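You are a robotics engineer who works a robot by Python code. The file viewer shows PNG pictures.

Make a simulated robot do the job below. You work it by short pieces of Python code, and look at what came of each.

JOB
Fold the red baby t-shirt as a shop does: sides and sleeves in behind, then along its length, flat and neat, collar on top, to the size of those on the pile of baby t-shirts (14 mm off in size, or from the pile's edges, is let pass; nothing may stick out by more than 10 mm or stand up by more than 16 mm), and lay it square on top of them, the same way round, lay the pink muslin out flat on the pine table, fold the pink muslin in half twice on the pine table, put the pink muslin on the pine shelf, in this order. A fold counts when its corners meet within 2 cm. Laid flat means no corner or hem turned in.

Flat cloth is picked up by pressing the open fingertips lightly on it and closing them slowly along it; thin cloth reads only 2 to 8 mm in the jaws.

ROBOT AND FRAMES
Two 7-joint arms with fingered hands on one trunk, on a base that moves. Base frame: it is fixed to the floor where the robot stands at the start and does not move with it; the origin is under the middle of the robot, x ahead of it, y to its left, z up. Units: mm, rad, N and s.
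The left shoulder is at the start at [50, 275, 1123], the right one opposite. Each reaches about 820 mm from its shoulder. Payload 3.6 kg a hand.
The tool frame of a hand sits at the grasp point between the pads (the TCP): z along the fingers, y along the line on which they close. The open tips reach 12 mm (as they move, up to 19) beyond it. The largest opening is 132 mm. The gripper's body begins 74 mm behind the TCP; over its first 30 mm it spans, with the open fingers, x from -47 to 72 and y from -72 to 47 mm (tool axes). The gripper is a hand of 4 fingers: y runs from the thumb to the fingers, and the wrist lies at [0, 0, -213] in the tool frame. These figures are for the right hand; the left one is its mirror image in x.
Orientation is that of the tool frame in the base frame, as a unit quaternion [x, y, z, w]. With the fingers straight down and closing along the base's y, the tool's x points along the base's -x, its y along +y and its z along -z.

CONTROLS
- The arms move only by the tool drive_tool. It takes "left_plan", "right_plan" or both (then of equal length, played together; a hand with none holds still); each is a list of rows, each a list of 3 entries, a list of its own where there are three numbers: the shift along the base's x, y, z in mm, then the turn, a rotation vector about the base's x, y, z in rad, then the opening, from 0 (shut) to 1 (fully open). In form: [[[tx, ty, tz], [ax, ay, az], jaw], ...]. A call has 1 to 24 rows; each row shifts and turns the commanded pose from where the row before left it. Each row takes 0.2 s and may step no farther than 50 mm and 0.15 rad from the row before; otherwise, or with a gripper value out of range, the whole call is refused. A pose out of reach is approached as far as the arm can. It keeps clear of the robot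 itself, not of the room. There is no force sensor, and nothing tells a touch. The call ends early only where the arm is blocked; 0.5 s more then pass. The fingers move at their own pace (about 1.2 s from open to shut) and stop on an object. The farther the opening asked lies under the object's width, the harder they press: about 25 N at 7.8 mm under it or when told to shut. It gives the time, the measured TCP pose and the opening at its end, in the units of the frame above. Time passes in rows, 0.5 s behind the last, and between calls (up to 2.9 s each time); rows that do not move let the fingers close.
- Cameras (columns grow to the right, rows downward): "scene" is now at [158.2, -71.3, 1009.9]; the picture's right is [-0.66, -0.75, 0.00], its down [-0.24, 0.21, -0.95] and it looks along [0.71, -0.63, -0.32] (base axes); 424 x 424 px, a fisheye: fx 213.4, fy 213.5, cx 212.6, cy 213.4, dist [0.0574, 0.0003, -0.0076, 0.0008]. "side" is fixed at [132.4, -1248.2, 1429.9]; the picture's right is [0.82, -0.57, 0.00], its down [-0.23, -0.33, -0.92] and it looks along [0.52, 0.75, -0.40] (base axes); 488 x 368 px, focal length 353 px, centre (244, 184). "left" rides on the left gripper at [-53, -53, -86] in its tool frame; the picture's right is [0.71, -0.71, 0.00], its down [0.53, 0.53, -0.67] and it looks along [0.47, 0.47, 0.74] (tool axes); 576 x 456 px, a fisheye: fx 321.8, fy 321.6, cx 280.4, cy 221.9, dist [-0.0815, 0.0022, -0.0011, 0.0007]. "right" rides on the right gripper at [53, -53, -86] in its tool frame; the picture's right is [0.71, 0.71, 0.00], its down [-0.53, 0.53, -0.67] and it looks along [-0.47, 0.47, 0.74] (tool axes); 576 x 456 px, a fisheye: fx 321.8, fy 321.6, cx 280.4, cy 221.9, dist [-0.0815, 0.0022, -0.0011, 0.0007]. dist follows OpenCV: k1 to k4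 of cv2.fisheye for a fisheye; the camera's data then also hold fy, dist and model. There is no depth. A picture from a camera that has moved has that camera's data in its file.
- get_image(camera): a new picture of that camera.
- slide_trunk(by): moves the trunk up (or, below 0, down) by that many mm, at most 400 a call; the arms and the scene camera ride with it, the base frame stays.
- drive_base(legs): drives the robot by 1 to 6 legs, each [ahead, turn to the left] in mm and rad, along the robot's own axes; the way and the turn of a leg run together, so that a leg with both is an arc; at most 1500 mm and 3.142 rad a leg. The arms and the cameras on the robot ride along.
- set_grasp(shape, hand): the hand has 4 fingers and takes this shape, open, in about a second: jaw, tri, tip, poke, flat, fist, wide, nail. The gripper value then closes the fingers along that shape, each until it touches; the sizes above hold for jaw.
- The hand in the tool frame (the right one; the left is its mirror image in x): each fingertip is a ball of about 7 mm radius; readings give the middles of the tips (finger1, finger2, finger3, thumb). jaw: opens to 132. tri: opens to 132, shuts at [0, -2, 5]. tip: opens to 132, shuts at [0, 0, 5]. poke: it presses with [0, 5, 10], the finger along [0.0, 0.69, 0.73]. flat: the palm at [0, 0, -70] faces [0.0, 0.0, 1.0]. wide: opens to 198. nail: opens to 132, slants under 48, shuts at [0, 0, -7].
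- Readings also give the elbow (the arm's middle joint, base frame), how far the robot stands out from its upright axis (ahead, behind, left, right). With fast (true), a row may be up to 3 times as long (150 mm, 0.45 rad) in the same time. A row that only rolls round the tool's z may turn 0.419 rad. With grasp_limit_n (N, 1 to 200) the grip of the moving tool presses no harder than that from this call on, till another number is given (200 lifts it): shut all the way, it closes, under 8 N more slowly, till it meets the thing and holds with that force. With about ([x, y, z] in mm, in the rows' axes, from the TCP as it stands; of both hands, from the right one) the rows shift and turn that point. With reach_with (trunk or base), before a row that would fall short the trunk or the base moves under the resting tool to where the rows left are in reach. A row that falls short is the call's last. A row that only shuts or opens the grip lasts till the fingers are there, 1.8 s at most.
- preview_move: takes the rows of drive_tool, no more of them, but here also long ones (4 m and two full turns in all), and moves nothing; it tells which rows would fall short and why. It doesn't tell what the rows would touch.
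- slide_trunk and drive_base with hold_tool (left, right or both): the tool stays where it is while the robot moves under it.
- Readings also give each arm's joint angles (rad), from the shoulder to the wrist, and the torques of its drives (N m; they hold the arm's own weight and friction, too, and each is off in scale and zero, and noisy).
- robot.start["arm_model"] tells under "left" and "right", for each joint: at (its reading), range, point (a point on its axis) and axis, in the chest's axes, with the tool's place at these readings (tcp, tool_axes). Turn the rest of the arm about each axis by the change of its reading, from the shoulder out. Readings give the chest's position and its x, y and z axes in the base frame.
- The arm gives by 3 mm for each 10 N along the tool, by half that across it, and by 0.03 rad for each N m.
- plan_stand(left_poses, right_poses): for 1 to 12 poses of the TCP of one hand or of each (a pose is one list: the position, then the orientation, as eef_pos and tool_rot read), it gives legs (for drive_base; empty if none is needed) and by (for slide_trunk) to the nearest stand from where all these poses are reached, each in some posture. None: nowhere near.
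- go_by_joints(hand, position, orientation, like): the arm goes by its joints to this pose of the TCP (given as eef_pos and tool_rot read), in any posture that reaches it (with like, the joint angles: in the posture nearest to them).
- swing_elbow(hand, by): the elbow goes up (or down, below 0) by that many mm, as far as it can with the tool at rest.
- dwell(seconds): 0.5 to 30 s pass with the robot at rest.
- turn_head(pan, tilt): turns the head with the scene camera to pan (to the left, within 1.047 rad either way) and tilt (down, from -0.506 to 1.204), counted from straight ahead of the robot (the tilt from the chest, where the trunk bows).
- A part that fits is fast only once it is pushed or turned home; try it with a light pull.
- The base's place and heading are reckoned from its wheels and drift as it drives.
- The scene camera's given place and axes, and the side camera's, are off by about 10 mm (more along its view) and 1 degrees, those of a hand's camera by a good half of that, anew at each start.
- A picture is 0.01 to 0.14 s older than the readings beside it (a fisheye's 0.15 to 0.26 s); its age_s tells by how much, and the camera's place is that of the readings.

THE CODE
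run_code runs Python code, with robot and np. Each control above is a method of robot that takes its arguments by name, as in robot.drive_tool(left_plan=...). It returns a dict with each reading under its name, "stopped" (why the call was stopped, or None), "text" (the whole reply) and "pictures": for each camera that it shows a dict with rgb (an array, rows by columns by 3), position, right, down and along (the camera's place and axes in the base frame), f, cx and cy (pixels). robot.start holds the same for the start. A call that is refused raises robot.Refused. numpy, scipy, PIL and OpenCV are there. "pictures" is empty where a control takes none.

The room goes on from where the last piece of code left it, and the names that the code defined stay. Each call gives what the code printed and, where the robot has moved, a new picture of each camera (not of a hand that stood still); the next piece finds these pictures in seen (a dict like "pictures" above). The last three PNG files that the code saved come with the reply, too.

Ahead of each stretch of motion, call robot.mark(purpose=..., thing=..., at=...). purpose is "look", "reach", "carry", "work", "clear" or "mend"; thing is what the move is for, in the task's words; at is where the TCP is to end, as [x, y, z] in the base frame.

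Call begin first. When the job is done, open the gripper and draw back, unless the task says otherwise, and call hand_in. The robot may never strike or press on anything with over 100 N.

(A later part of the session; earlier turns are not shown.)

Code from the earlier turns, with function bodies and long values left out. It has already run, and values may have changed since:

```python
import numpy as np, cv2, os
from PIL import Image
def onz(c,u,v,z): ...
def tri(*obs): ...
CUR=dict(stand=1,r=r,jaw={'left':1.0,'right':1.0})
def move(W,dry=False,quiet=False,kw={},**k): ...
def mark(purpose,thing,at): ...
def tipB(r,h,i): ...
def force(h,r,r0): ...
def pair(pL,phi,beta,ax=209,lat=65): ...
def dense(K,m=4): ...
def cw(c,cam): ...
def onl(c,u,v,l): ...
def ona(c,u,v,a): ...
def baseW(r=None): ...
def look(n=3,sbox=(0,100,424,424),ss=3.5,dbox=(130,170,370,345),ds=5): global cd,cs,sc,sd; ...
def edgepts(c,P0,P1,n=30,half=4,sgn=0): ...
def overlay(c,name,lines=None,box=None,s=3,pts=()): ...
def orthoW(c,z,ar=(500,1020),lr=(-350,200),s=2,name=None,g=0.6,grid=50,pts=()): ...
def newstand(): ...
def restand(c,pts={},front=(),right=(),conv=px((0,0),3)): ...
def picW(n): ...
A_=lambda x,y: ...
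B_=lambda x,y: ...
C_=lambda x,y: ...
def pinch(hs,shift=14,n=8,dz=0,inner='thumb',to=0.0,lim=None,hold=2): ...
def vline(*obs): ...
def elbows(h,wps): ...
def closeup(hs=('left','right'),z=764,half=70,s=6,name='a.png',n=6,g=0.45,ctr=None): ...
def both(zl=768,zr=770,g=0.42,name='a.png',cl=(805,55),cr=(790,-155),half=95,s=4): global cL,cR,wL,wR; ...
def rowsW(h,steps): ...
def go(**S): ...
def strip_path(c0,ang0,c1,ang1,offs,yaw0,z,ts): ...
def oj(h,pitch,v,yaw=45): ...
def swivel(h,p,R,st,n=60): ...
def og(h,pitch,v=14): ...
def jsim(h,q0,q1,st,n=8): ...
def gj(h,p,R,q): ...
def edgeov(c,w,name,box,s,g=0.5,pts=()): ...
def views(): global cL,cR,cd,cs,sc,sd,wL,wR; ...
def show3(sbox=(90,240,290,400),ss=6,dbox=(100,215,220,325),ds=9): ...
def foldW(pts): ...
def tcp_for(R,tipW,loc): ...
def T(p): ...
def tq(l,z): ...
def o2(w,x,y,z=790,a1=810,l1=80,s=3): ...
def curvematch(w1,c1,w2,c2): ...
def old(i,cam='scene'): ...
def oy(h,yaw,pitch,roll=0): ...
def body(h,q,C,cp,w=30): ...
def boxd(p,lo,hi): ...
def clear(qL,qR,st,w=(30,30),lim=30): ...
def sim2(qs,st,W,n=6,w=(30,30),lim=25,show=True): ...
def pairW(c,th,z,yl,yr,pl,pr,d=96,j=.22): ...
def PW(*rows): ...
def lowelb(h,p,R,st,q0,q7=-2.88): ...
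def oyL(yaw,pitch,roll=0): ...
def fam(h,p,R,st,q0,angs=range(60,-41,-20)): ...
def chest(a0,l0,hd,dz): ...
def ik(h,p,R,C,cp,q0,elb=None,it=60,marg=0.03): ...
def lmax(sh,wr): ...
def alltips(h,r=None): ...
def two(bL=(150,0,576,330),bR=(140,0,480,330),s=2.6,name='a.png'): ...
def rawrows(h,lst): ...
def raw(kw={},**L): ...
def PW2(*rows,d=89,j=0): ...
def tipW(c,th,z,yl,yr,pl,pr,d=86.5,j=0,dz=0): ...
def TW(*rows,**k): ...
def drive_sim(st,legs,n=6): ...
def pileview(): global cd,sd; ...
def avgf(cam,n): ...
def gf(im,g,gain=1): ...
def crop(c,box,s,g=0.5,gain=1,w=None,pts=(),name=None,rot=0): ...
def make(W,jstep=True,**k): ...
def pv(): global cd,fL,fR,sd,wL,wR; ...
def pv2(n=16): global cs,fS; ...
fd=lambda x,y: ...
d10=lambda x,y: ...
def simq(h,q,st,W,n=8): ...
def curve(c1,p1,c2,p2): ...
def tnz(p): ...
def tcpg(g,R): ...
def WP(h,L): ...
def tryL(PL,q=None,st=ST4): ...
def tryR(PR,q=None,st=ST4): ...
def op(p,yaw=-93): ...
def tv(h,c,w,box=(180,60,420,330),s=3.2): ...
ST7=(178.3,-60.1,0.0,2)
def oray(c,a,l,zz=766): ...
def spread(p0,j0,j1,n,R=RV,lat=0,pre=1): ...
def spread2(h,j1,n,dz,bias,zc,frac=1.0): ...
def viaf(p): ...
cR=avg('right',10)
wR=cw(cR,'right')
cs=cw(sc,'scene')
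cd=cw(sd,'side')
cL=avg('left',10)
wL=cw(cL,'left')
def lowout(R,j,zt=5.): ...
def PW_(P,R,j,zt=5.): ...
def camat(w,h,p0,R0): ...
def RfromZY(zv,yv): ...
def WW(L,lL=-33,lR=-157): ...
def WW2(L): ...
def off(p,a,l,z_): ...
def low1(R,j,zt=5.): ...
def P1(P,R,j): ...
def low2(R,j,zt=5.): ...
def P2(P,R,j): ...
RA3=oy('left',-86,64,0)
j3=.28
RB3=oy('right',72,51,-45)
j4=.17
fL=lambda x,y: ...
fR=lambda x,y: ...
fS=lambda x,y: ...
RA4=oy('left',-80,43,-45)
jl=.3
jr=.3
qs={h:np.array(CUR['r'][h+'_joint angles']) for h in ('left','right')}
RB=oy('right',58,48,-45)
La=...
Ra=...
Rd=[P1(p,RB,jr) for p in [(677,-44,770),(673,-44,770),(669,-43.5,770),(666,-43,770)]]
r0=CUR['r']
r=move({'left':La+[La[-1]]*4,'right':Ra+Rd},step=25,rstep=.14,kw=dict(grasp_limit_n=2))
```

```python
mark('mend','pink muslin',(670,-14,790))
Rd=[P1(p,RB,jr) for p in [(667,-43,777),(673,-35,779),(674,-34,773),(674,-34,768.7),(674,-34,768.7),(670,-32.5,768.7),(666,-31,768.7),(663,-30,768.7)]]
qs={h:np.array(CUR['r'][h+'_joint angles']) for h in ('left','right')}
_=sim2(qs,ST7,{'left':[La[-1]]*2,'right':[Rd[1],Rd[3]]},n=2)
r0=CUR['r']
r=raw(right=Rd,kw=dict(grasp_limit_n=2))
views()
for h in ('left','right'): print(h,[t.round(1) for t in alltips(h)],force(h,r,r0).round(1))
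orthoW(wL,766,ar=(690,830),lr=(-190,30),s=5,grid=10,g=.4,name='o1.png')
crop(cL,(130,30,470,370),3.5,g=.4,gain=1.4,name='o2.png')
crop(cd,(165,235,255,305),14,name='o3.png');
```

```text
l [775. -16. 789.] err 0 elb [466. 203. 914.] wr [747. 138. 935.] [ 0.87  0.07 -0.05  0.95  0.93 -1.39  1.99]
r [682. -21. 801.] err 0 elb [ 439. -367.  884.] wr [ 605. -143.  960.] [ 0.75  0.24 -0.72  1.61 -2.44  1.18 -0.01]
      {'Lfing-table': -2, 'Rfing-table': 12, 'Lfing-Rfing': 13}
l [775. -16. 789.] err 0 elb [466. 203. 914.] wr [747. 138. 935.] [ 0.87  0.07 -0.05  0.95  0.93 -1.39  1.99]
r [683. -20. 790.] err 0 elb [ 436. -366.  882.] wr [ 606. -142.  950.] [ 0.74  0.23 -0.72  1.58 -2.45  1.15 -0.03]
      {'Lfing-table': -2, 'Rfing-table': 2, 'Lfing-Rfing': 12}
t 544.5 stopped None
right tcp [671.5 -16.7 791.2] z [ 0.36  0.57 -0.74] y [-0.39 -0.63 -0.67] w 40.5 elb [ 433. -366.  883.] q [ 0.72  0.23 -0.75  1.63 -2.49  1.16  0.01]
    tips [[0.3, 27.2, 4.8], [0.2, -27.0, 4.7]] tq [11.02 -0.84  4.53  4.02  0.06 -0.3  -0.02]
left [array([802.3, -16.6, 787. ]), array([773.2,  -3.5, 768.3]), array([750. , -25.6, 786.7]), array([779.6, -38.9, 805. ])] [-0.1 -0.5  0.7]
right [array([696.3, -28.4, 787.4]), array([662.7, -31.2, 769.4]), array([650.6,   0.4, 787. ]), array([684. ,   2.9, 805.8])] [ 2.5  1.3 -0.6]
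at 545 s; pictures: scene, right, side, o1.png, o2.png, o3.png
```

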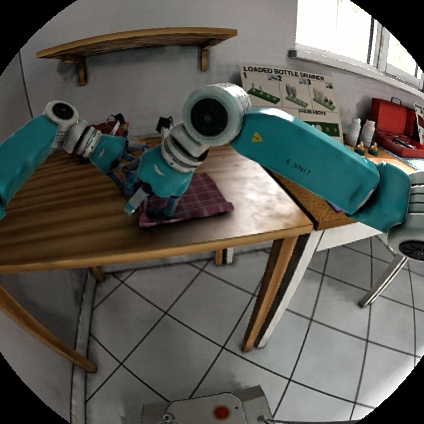

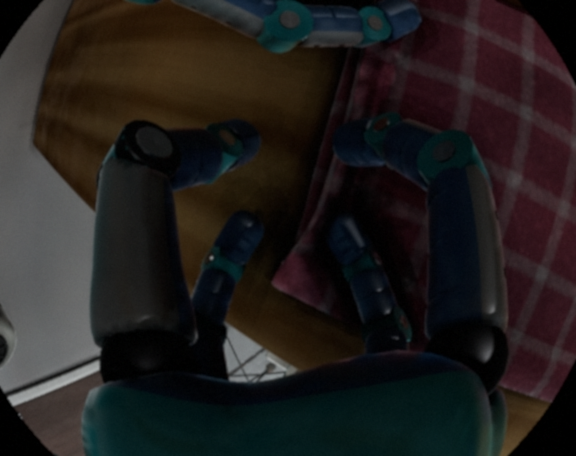

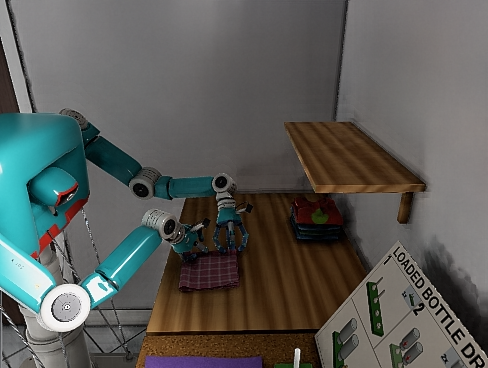

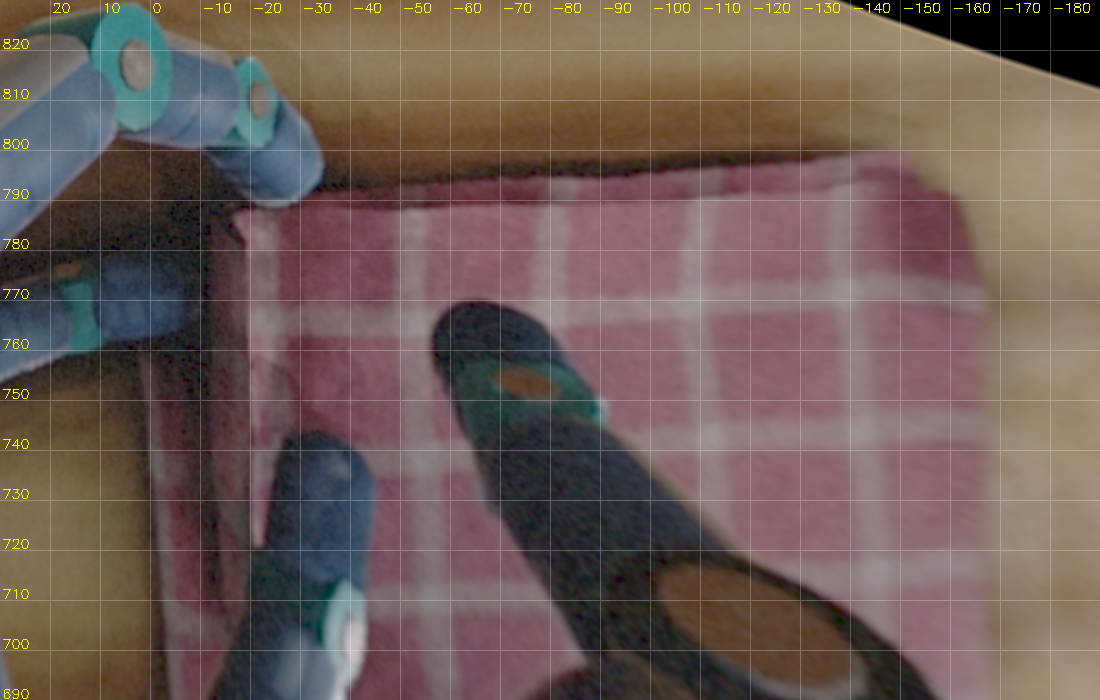

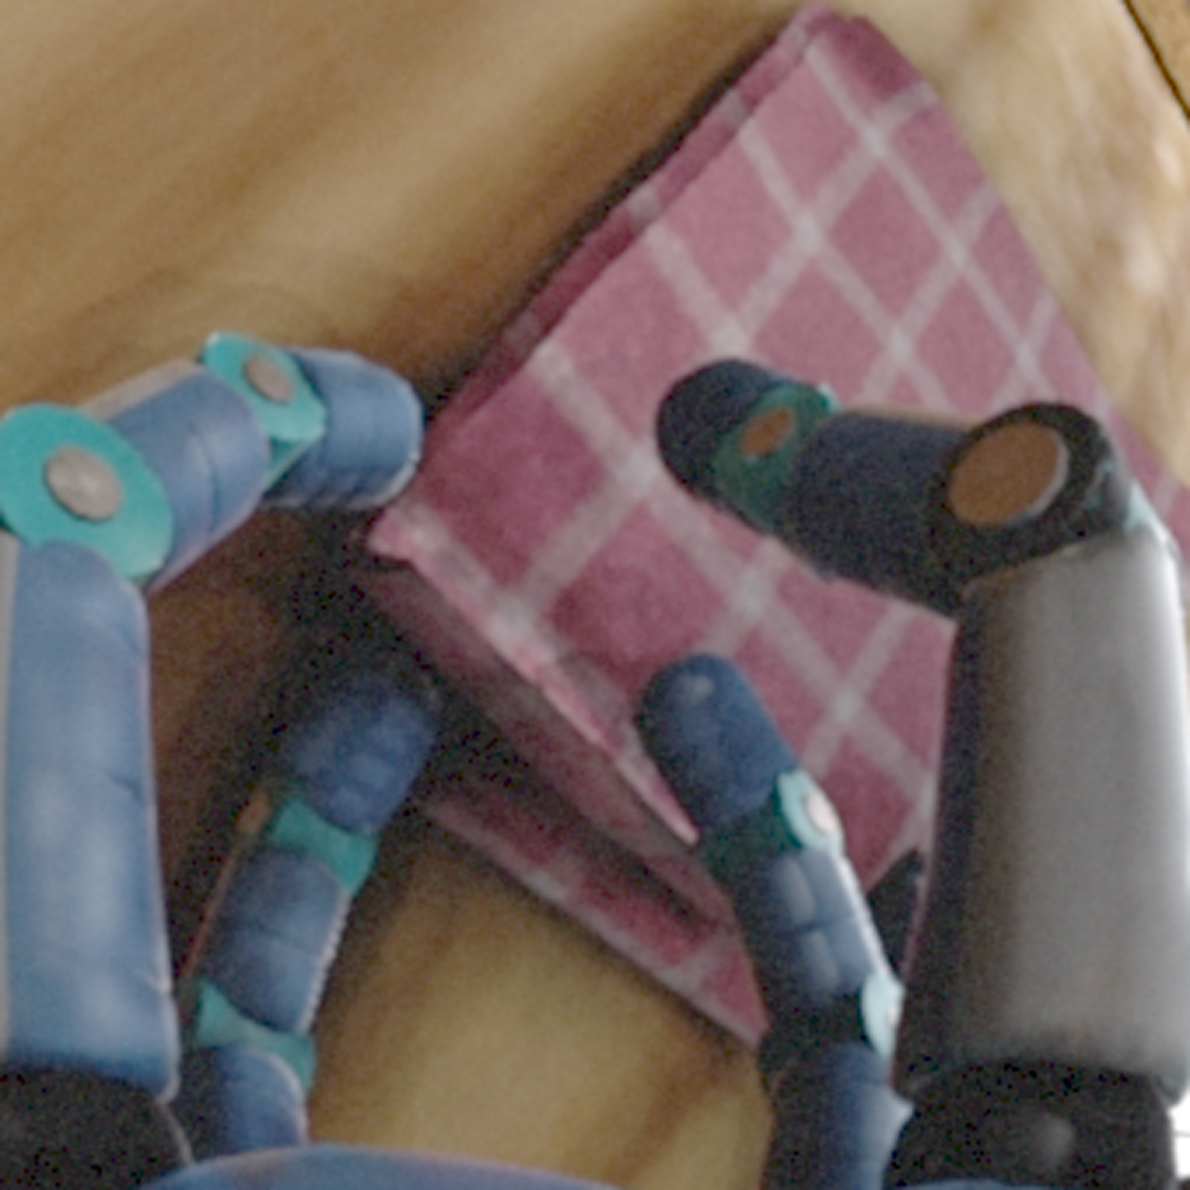

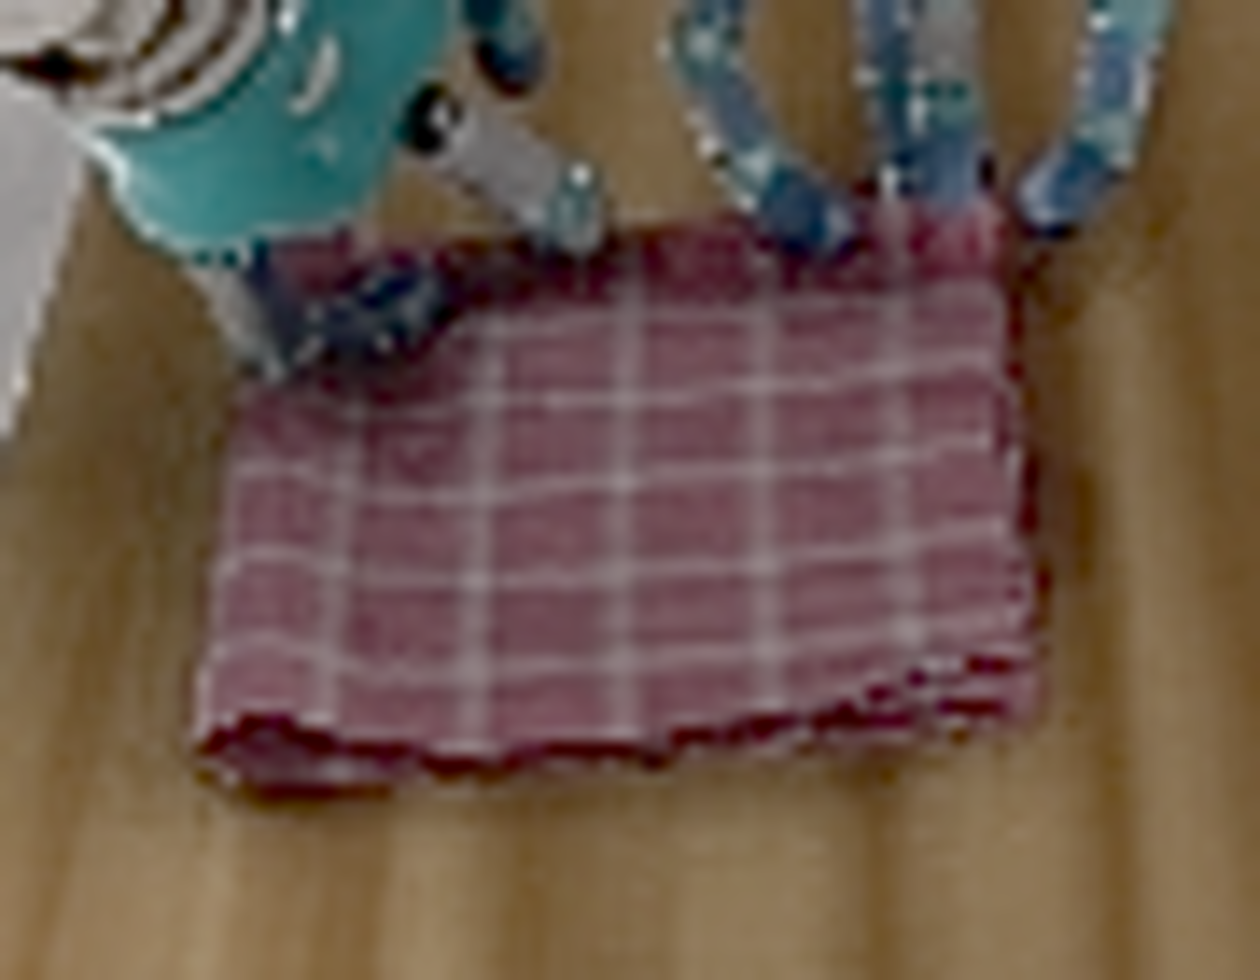

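```python
mark('mend','pink muslin',(767,-14,825))
La=[P1((772,-1,769),RA4,jl),P1((772,12,770),RA4,jl),P1((772,26,773),RA4,jl),P1((770,32,795),RA4,jl),P2((762,2,814),RA3,j3)]
Ra=[P1((663,-31,776),RB,jr),P1((665,-38,792),RB,jr),P1((690,-80,800),RB,jr),P1((725,-115,800),RB3,.2),P1((748,-128,790),RB3,j4)]
r=move({'left':La,'right':Ra},step=25,rstep=.16,kw=dict(grasp_limit_n=2))
views()
crop(cL,(170,0,540,260),4,g=.4,gain=1.4,name='o1.png')
crop(cR,(40,0,440,260),3.6,g=.45,gain=1.3,name='o2.png')
crop(cs,(125,150,250,230),12,g=.7,name='o3.png');
```

```text
t 547.5 stopped None
left tcp [764.5 -12.  826.5] z [ 0.03 -0.44 -0.9 ] y [ 0.66  0.68 -0.31] w 36.0 elb [501. 204. 965.] q [ 1.04  0.15 -0.33  0.99  0.87 -1.59  1.41]
    tips [[0.2, 25.1, 5.4], [0.2, -24.7, 5.8]] tq [14.3   1.66  2.1   3.21  0.22  0.18  0.02]
right tcp [ 751.1 -117.1  806.6] z [ 0.2   0.6  -0.78] y [-0.24 -0.74 -0.63] w 21.6 elb [ 473. -409.  937.] q [ 0.88  0.4  -0.61  1.31 -1.97  1.2  -0.61]
    tips [[-0.1, 17.9, 5.7], [0.0, -18.2, 5.4]] tq [13.45  2.8   5.1   3.36  0.27 -0.25  0.03]
at 548 s; pictures: scene, right, left, side, o1.png, o2.png, o3.png
```

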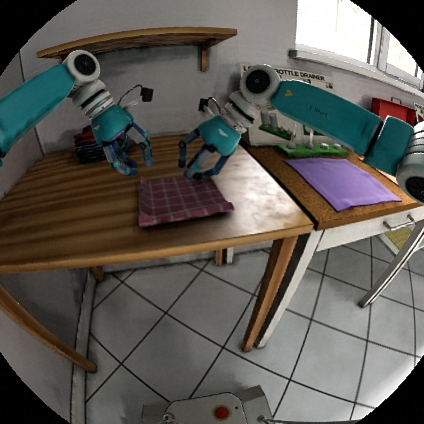

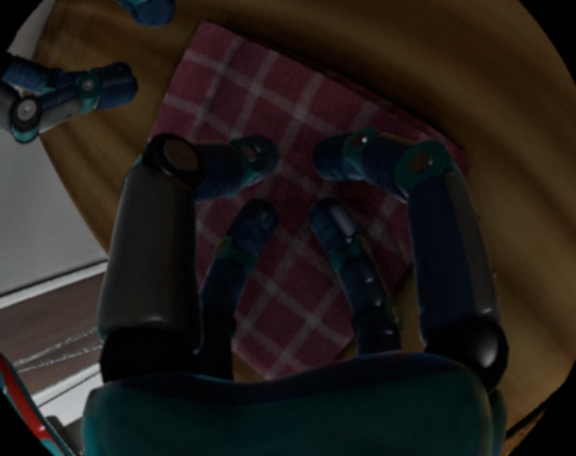

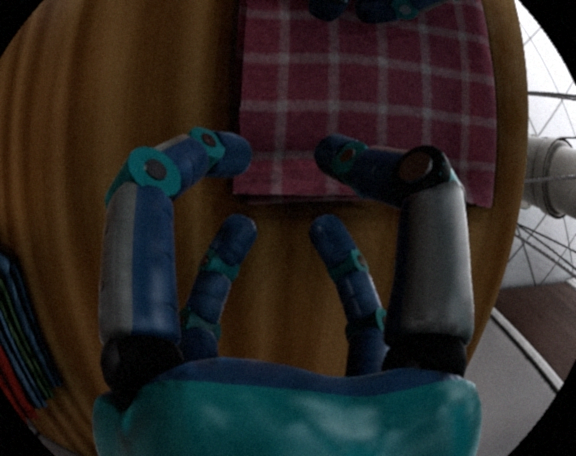

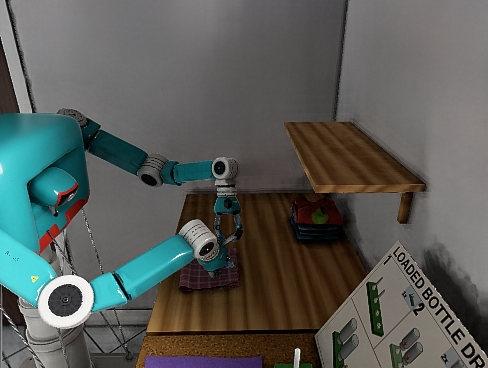

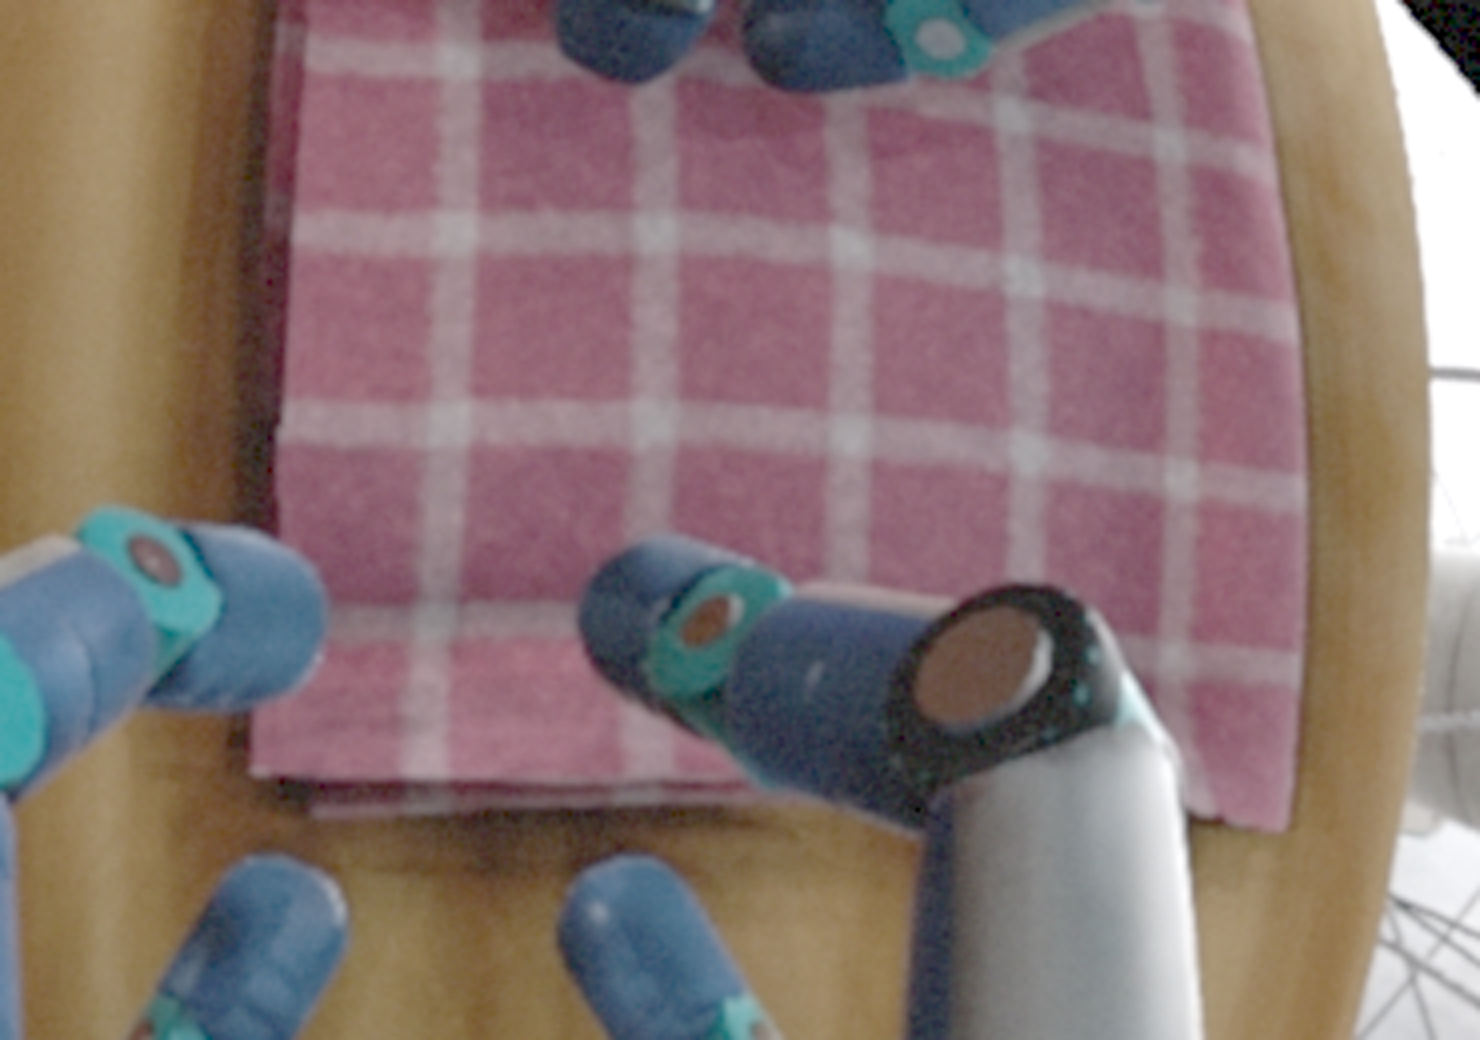

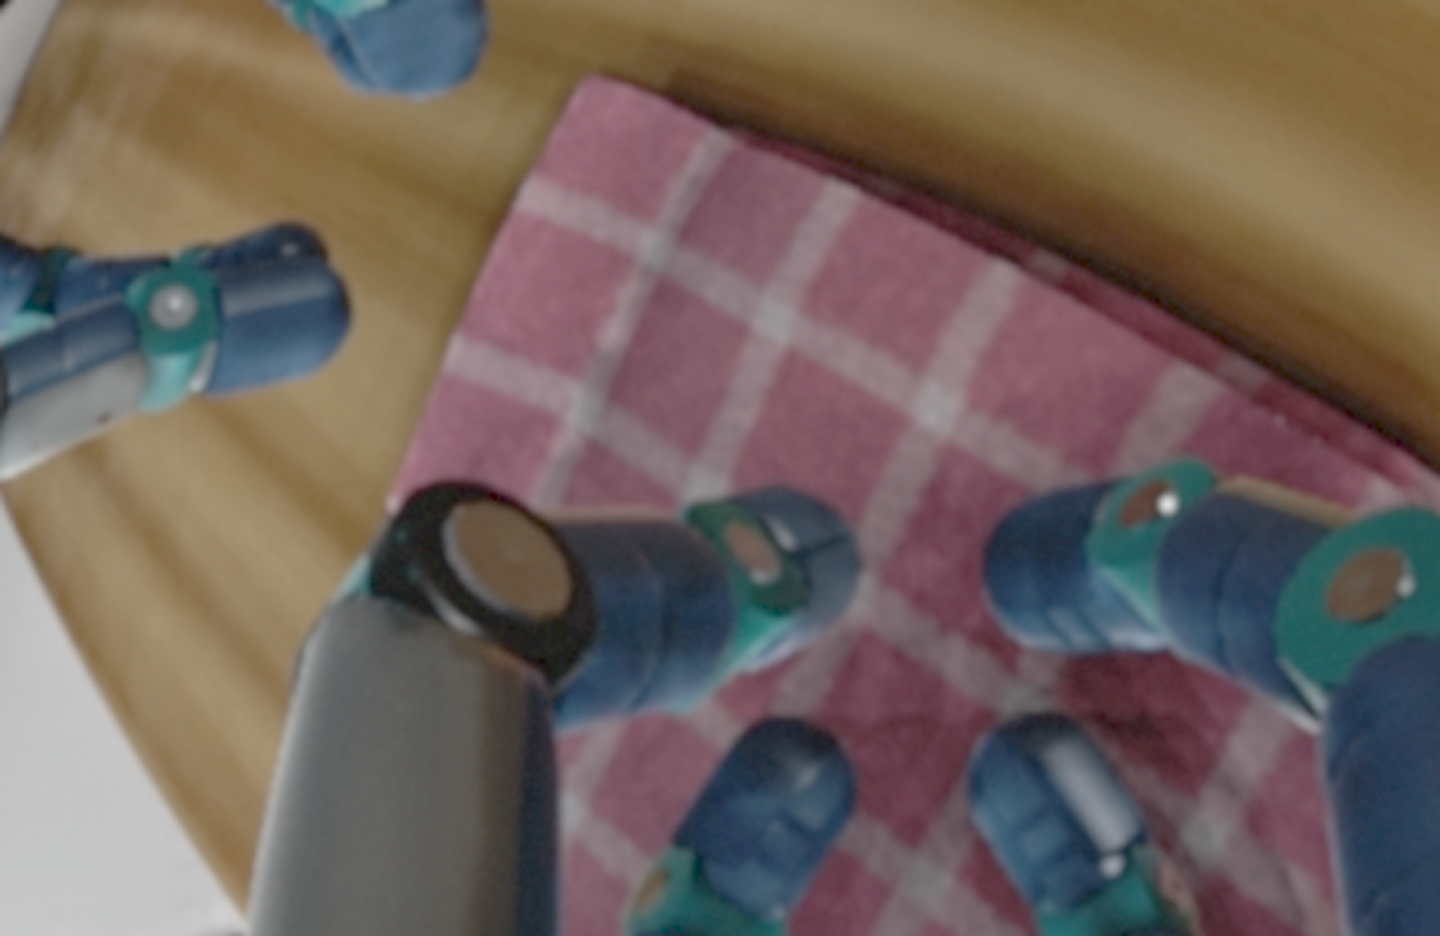

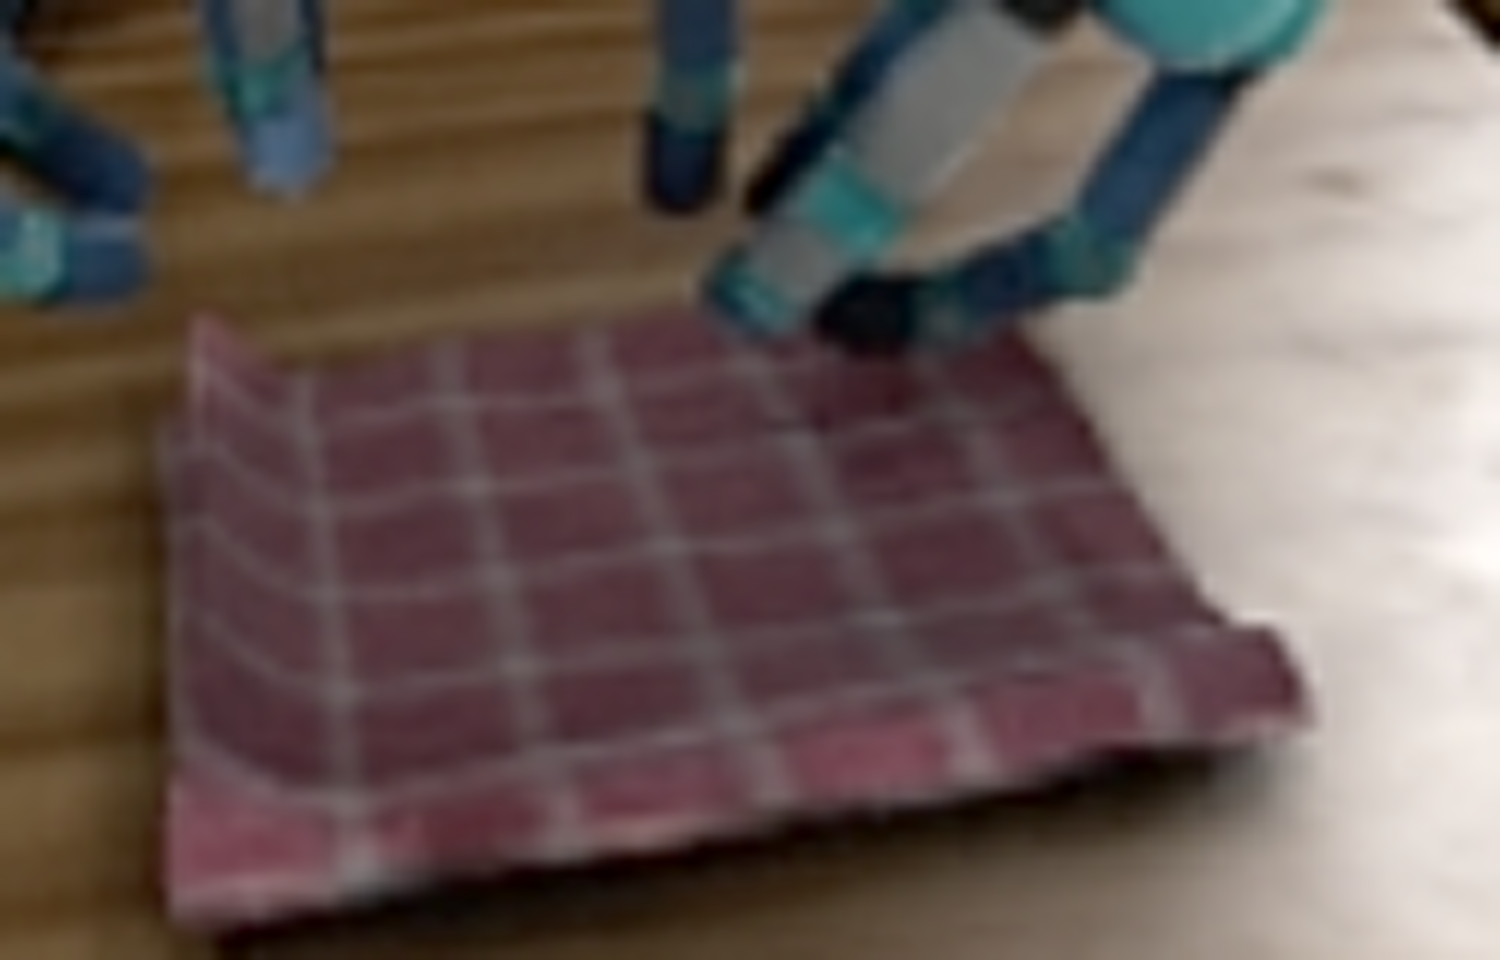

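```python
fL=lambda x,y:(wL,170+(x+.5)/4-.5,(y+.5)/4-.5); fR=lambda x,y:(wR,40+(x+.5)/3.6-.5,(y+.5)/3.6-.5); fS=lambda x,y:(cs,125+(x+.5)/12-.5,150+(y+.5)/12-.5)
print('corner',tri(fL(250,775),fR(592,73),fS(205,318)),tri(fL(250,775),fR(592,73)),tri(fR(592,73),fS(205,318)))
print('edge s1',tri(fL(422,778),fR(525,195),fS(205,375)))
print('cross12',tri(fL(450,425),fR(775,322),fS(458,400)))
print('lower',onz(*fL(310,815),763),onz(*fS(160,420),763),tri(fL(310,815),fS(160,420)))
orthoW(wR,763,ar=(740,830),lr=(-190,-100),s=10,grid=10,g=.4,name='o1.png');
```

```text
corner (array([790.53,  -6.74, 780.41]), [2.1, 1.2, 1.2]) (array([790.69,  -3.99, 776.24]), [0.6, 0.6]) (array([791.2 ,  -7.96, 780.54]), [0.4, 0.4])
edge s1 (array([767.89,  -7.87, 780.22]), [2.2, 1.0, 1.5])
cross12 (array([767.98, -54.29, 767.72]), [2.4, 1.9, 1.5])
lower [783.13   4.01 763.  ] [785.85   3.76 763.  ] (array([782.98,   3.44, 764.59]), [0.2, 0.2])
at 548 s; pictures: o1.png
```

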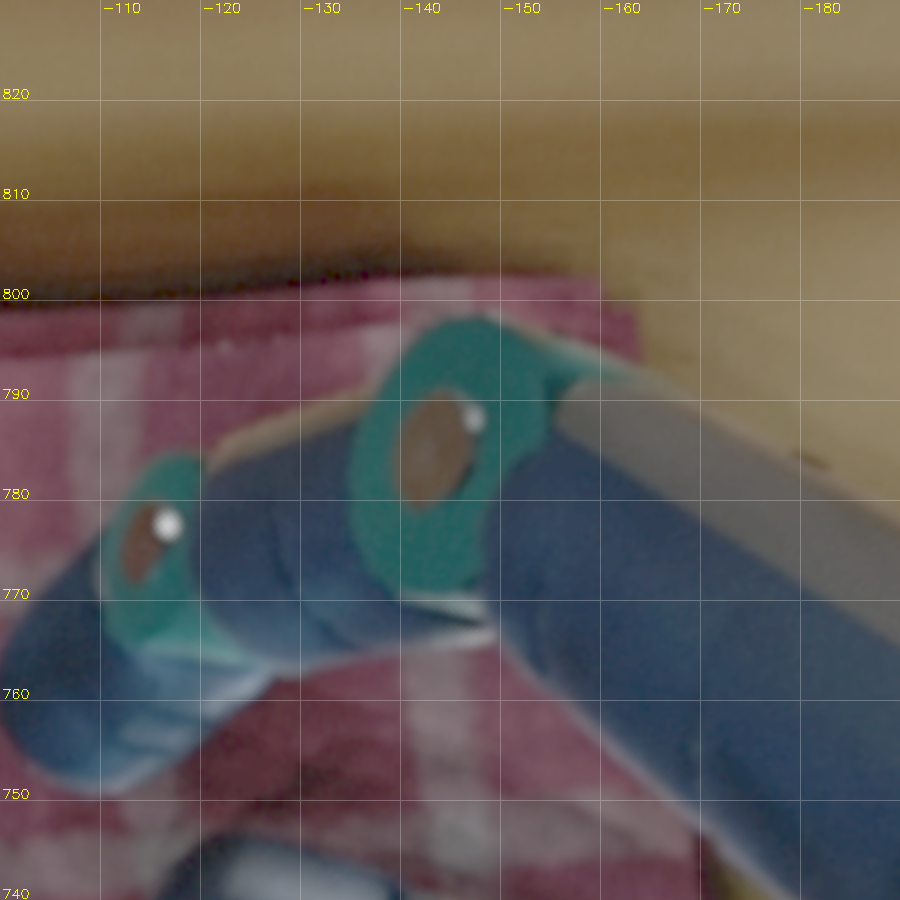

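```python
mark('mend','pink muslin',(764,-20,778))
La=[P2((763,-30,802),RA3,j3),P2((763,-42,786),RA3,j3),P2((763,-40,777),RA3,j3)]
Ra=[P1((750,-134,778),RB3,j4),P1((751,-135,770),RB3,j4),P1((751,-135,766),RB3,j4)]
sw=[(763,-32,774),(763,-24,772),(763,-17,770.5),(763,-11,769),(763,-7,767),(763,-6,765)]+[(763,-6,765)]*7+[(763,-6,772),(762,-4,790),(755,12,815)]
Rr=[Ra[-1]]*(len(sw)-3)+[Ra[-1],P1((751,-135,778),RB3,j4),P1((745,-135,805),RB3,.3)]
r=move({'left':La+[P2(p,RA3,j3) for p in sw],'right':Ra+Rr},step=30,rstep=.14,kw=dict(grasp_limit_n=2))
views()
crop(cL,(170,0,540,260),4,g=.4,gain=1.4,name='o1.png')
crop(cR,(100,0,500,260),3.6,g=.45,gain=1.3,name='o2.png')
crop(cs,(125,150,250,230),12,g=.7,name='o3.png');
```

```text
t 550.1 stopped None
left tcp [756.8  -2.1 826.9] z [ 0.03 -0.44 -0.9 ] y [ 0.66  0.68 -0.31] w 36.0 elb [496. 213. 954.] q [ 1.    0.17 -0.31  1.07  0.87 -1.63  1.43]
    tips [[0.3, 25.1, 6.2], [0.2, -24.7, 5.8]] tq [14.55  1.53  2.4   3.11  0.22  0.19 -0.02]
right tcp [ 750.  -117.9  826.6] z [ 0.2   0.6  -0.78] y [-0.24 -0.74 -0.63] w 39.0 elb [ 476. -412.  941.] q [ 0.89  0.41 -0.59  1.35 -1.98  1.24 -0.57]
    tips [[0.0, 27.0, 5.1], [0.0, -27.2, 5.7]] tq [13.3   2.75  5.13  2.86  0.37 -0.35 -0.08]
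at 550 s; pictures: scene, right, left, side, o1.png, o2.png, o3.png
```

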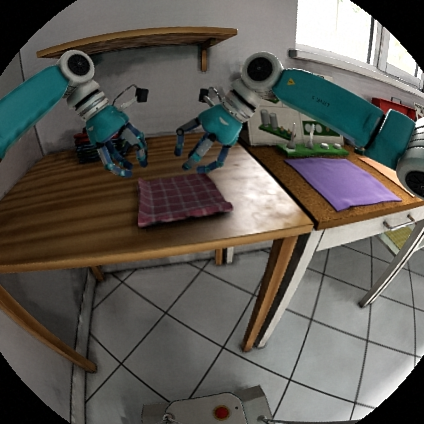

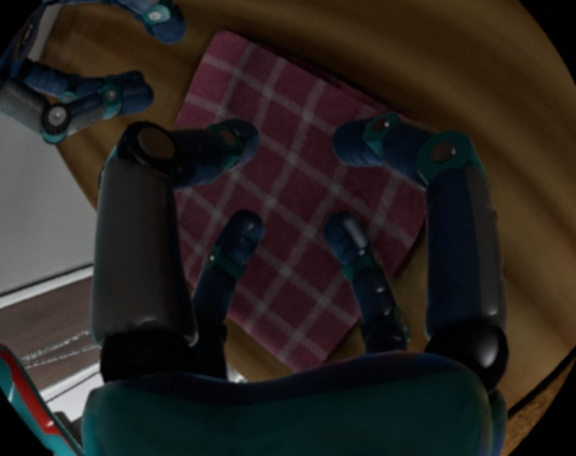

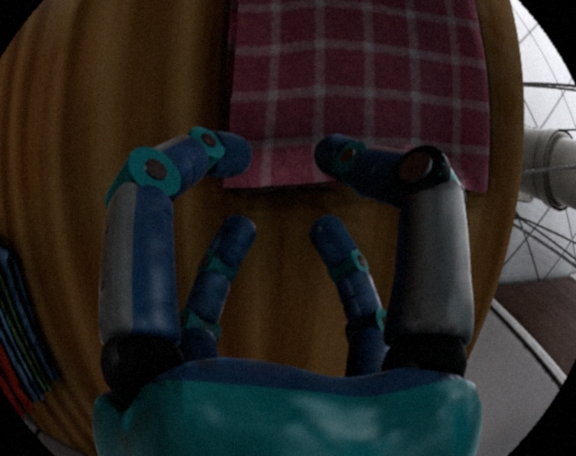

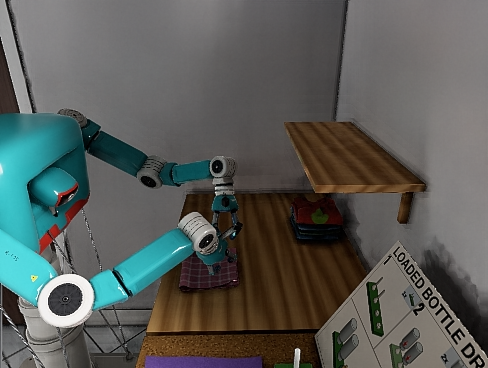

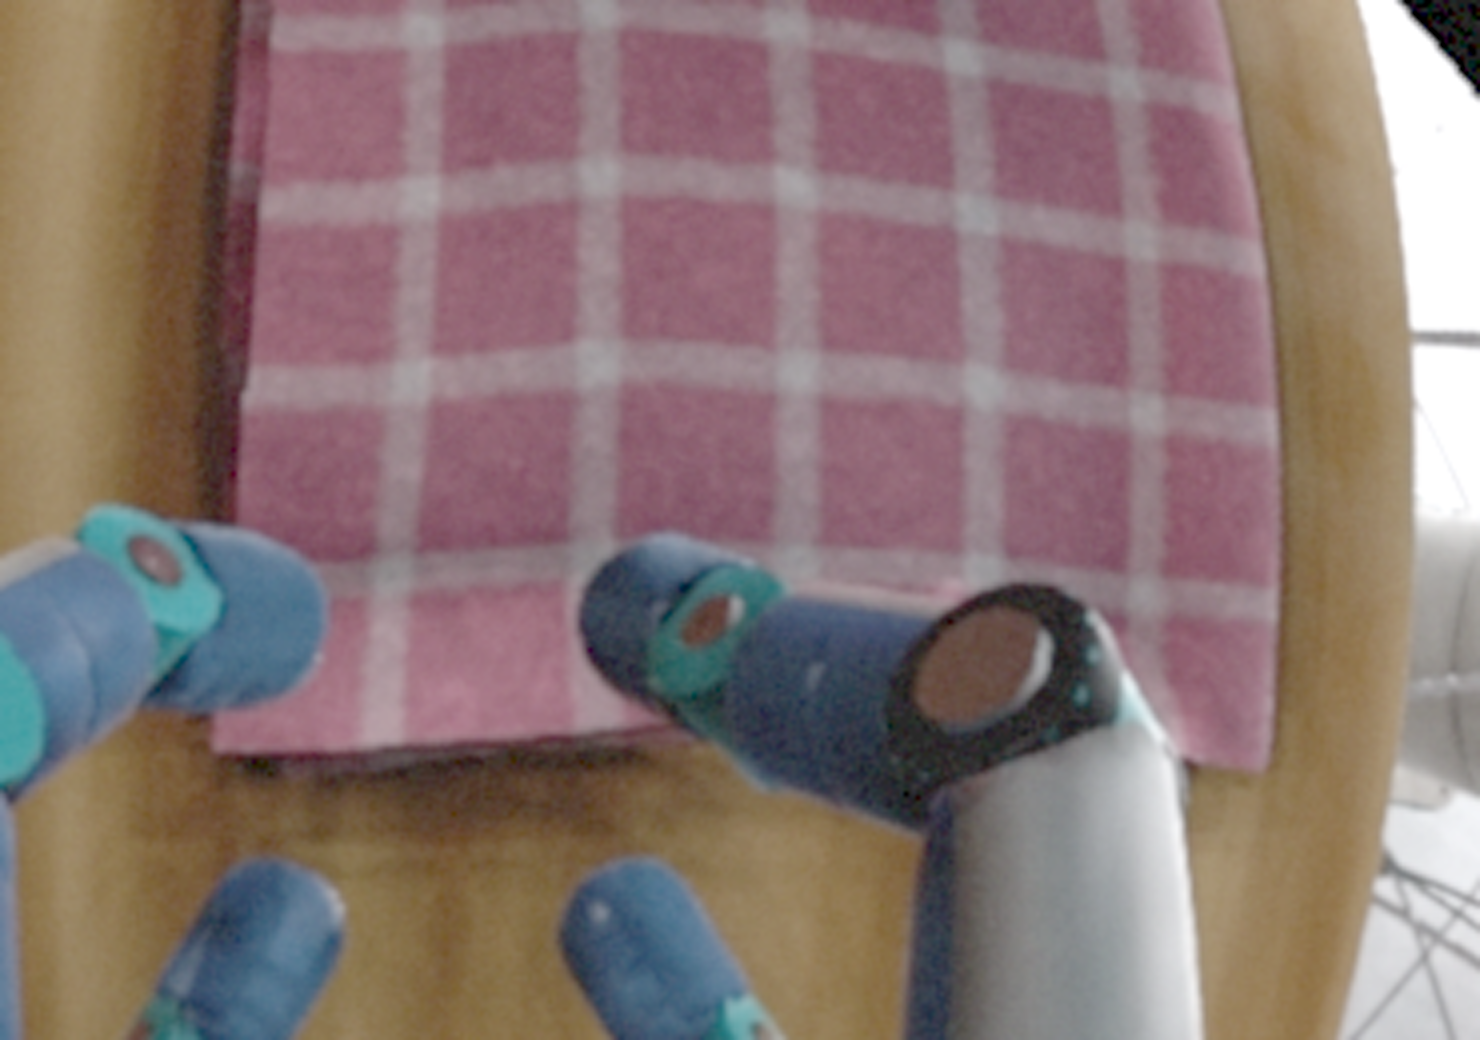

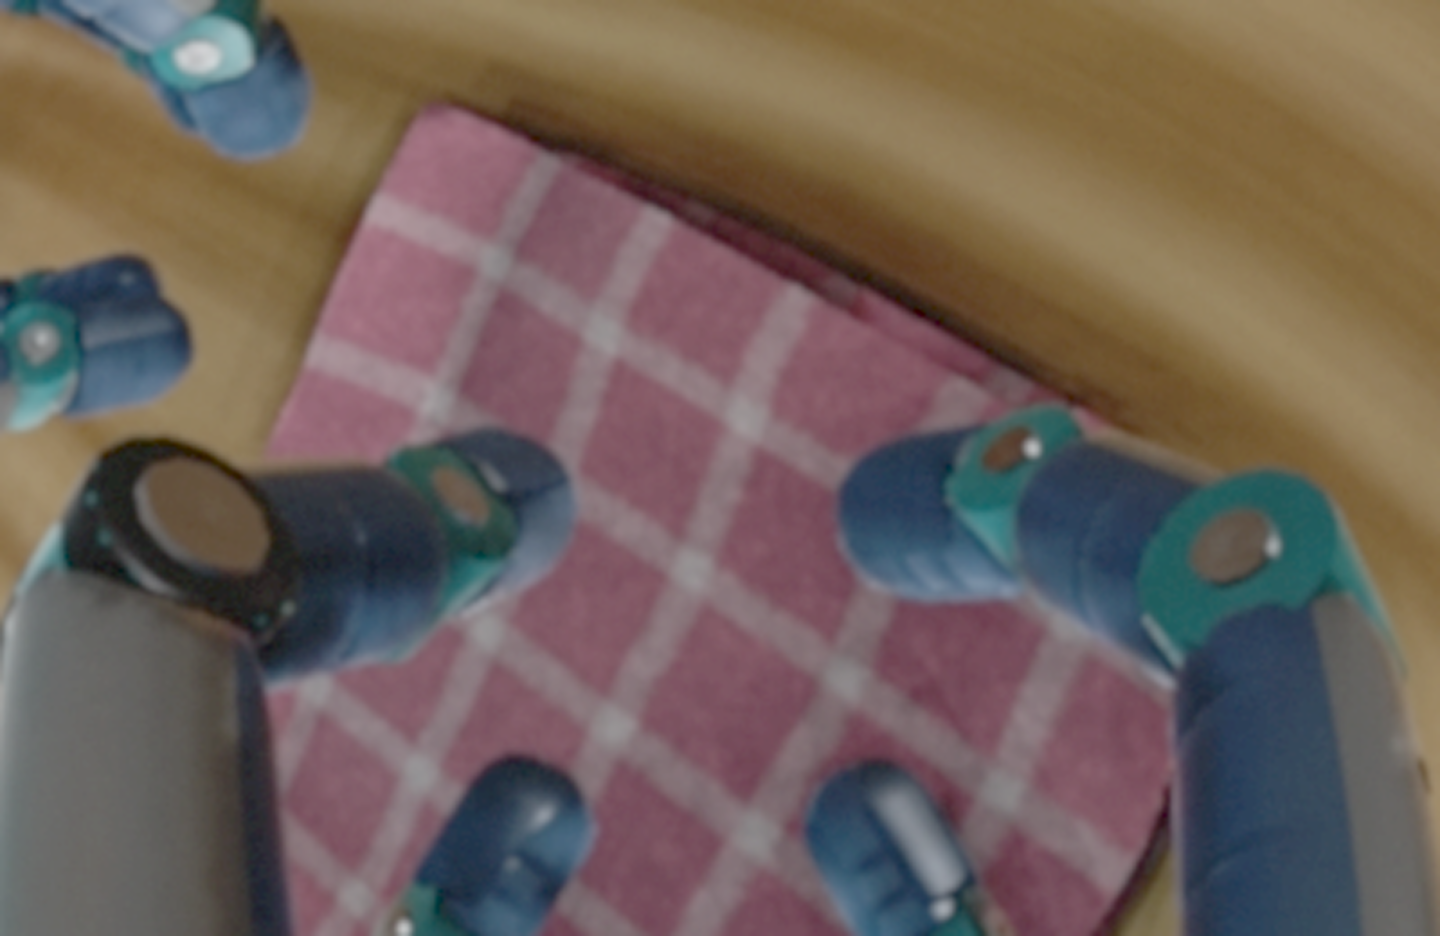

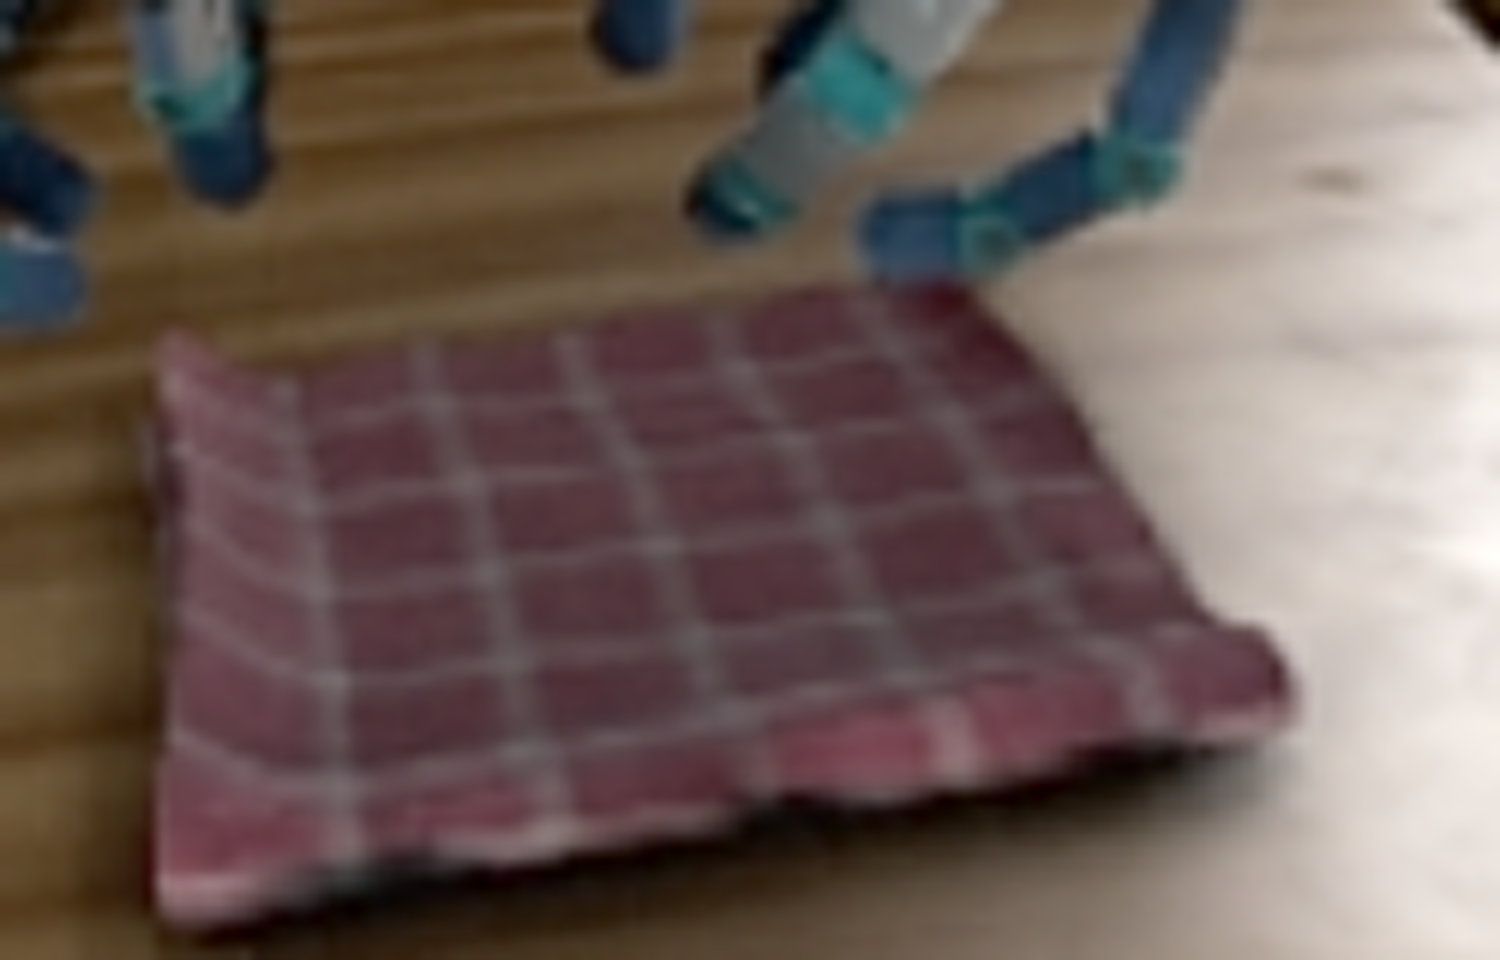

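```python
fL=lambda x,y:(wL,170+(x+.5)/4-.5,(y+.5)/4-.5); fR=lambda x,y:(wR,100+(x+.5)/3.6-.5,(y+.5)/3.6-.5); fS=lambda x,y:(cs,125+(x+.5)/12-.5,150+(y+.5)/12-.5)
print('corner',tri(fL(213,750),fR(432,102),fS(165,335)),tri(fL(213,750),fR(432,102)))
print('lower',onz(*fL(283,773),763),tri(fL(283,773),fS(140,422)))
print('nearL',tri(fL(1268,770),fS(165,895)),'nearR',onz(*fS(1295,700),770))
a=orthoW(wL,766,ar=(590,830),lr=(-210,30),s=3.5,grid=20,g=.45); b=orthoW(cs,766,ar=(590,830),lr=(-210,30),s=3.5,grid=20,g=.6)
Image.fromarray(np.hstack([a,b])).save('o1.png')
crop(cd,(165,235,255,305),14,name='o2.png');
```

```text
corner (array([788.9 ,   0.83, 777.17]), [2.7, 2.2, 1.5]) (array([789.2 ,   4.23, 770.55]), [1.0, 1.0])
lower [779.25   8.21 763.  ] (array([778.94,   6.98, 766.18]), [0.6, 0.6])
nearL (array([624.88,  -9.57, 774.62]), [1.6, 1.6]) nearR [ 643.5 -179.   770. ]
at 550 s; pictures: o1.png, o2.png
```

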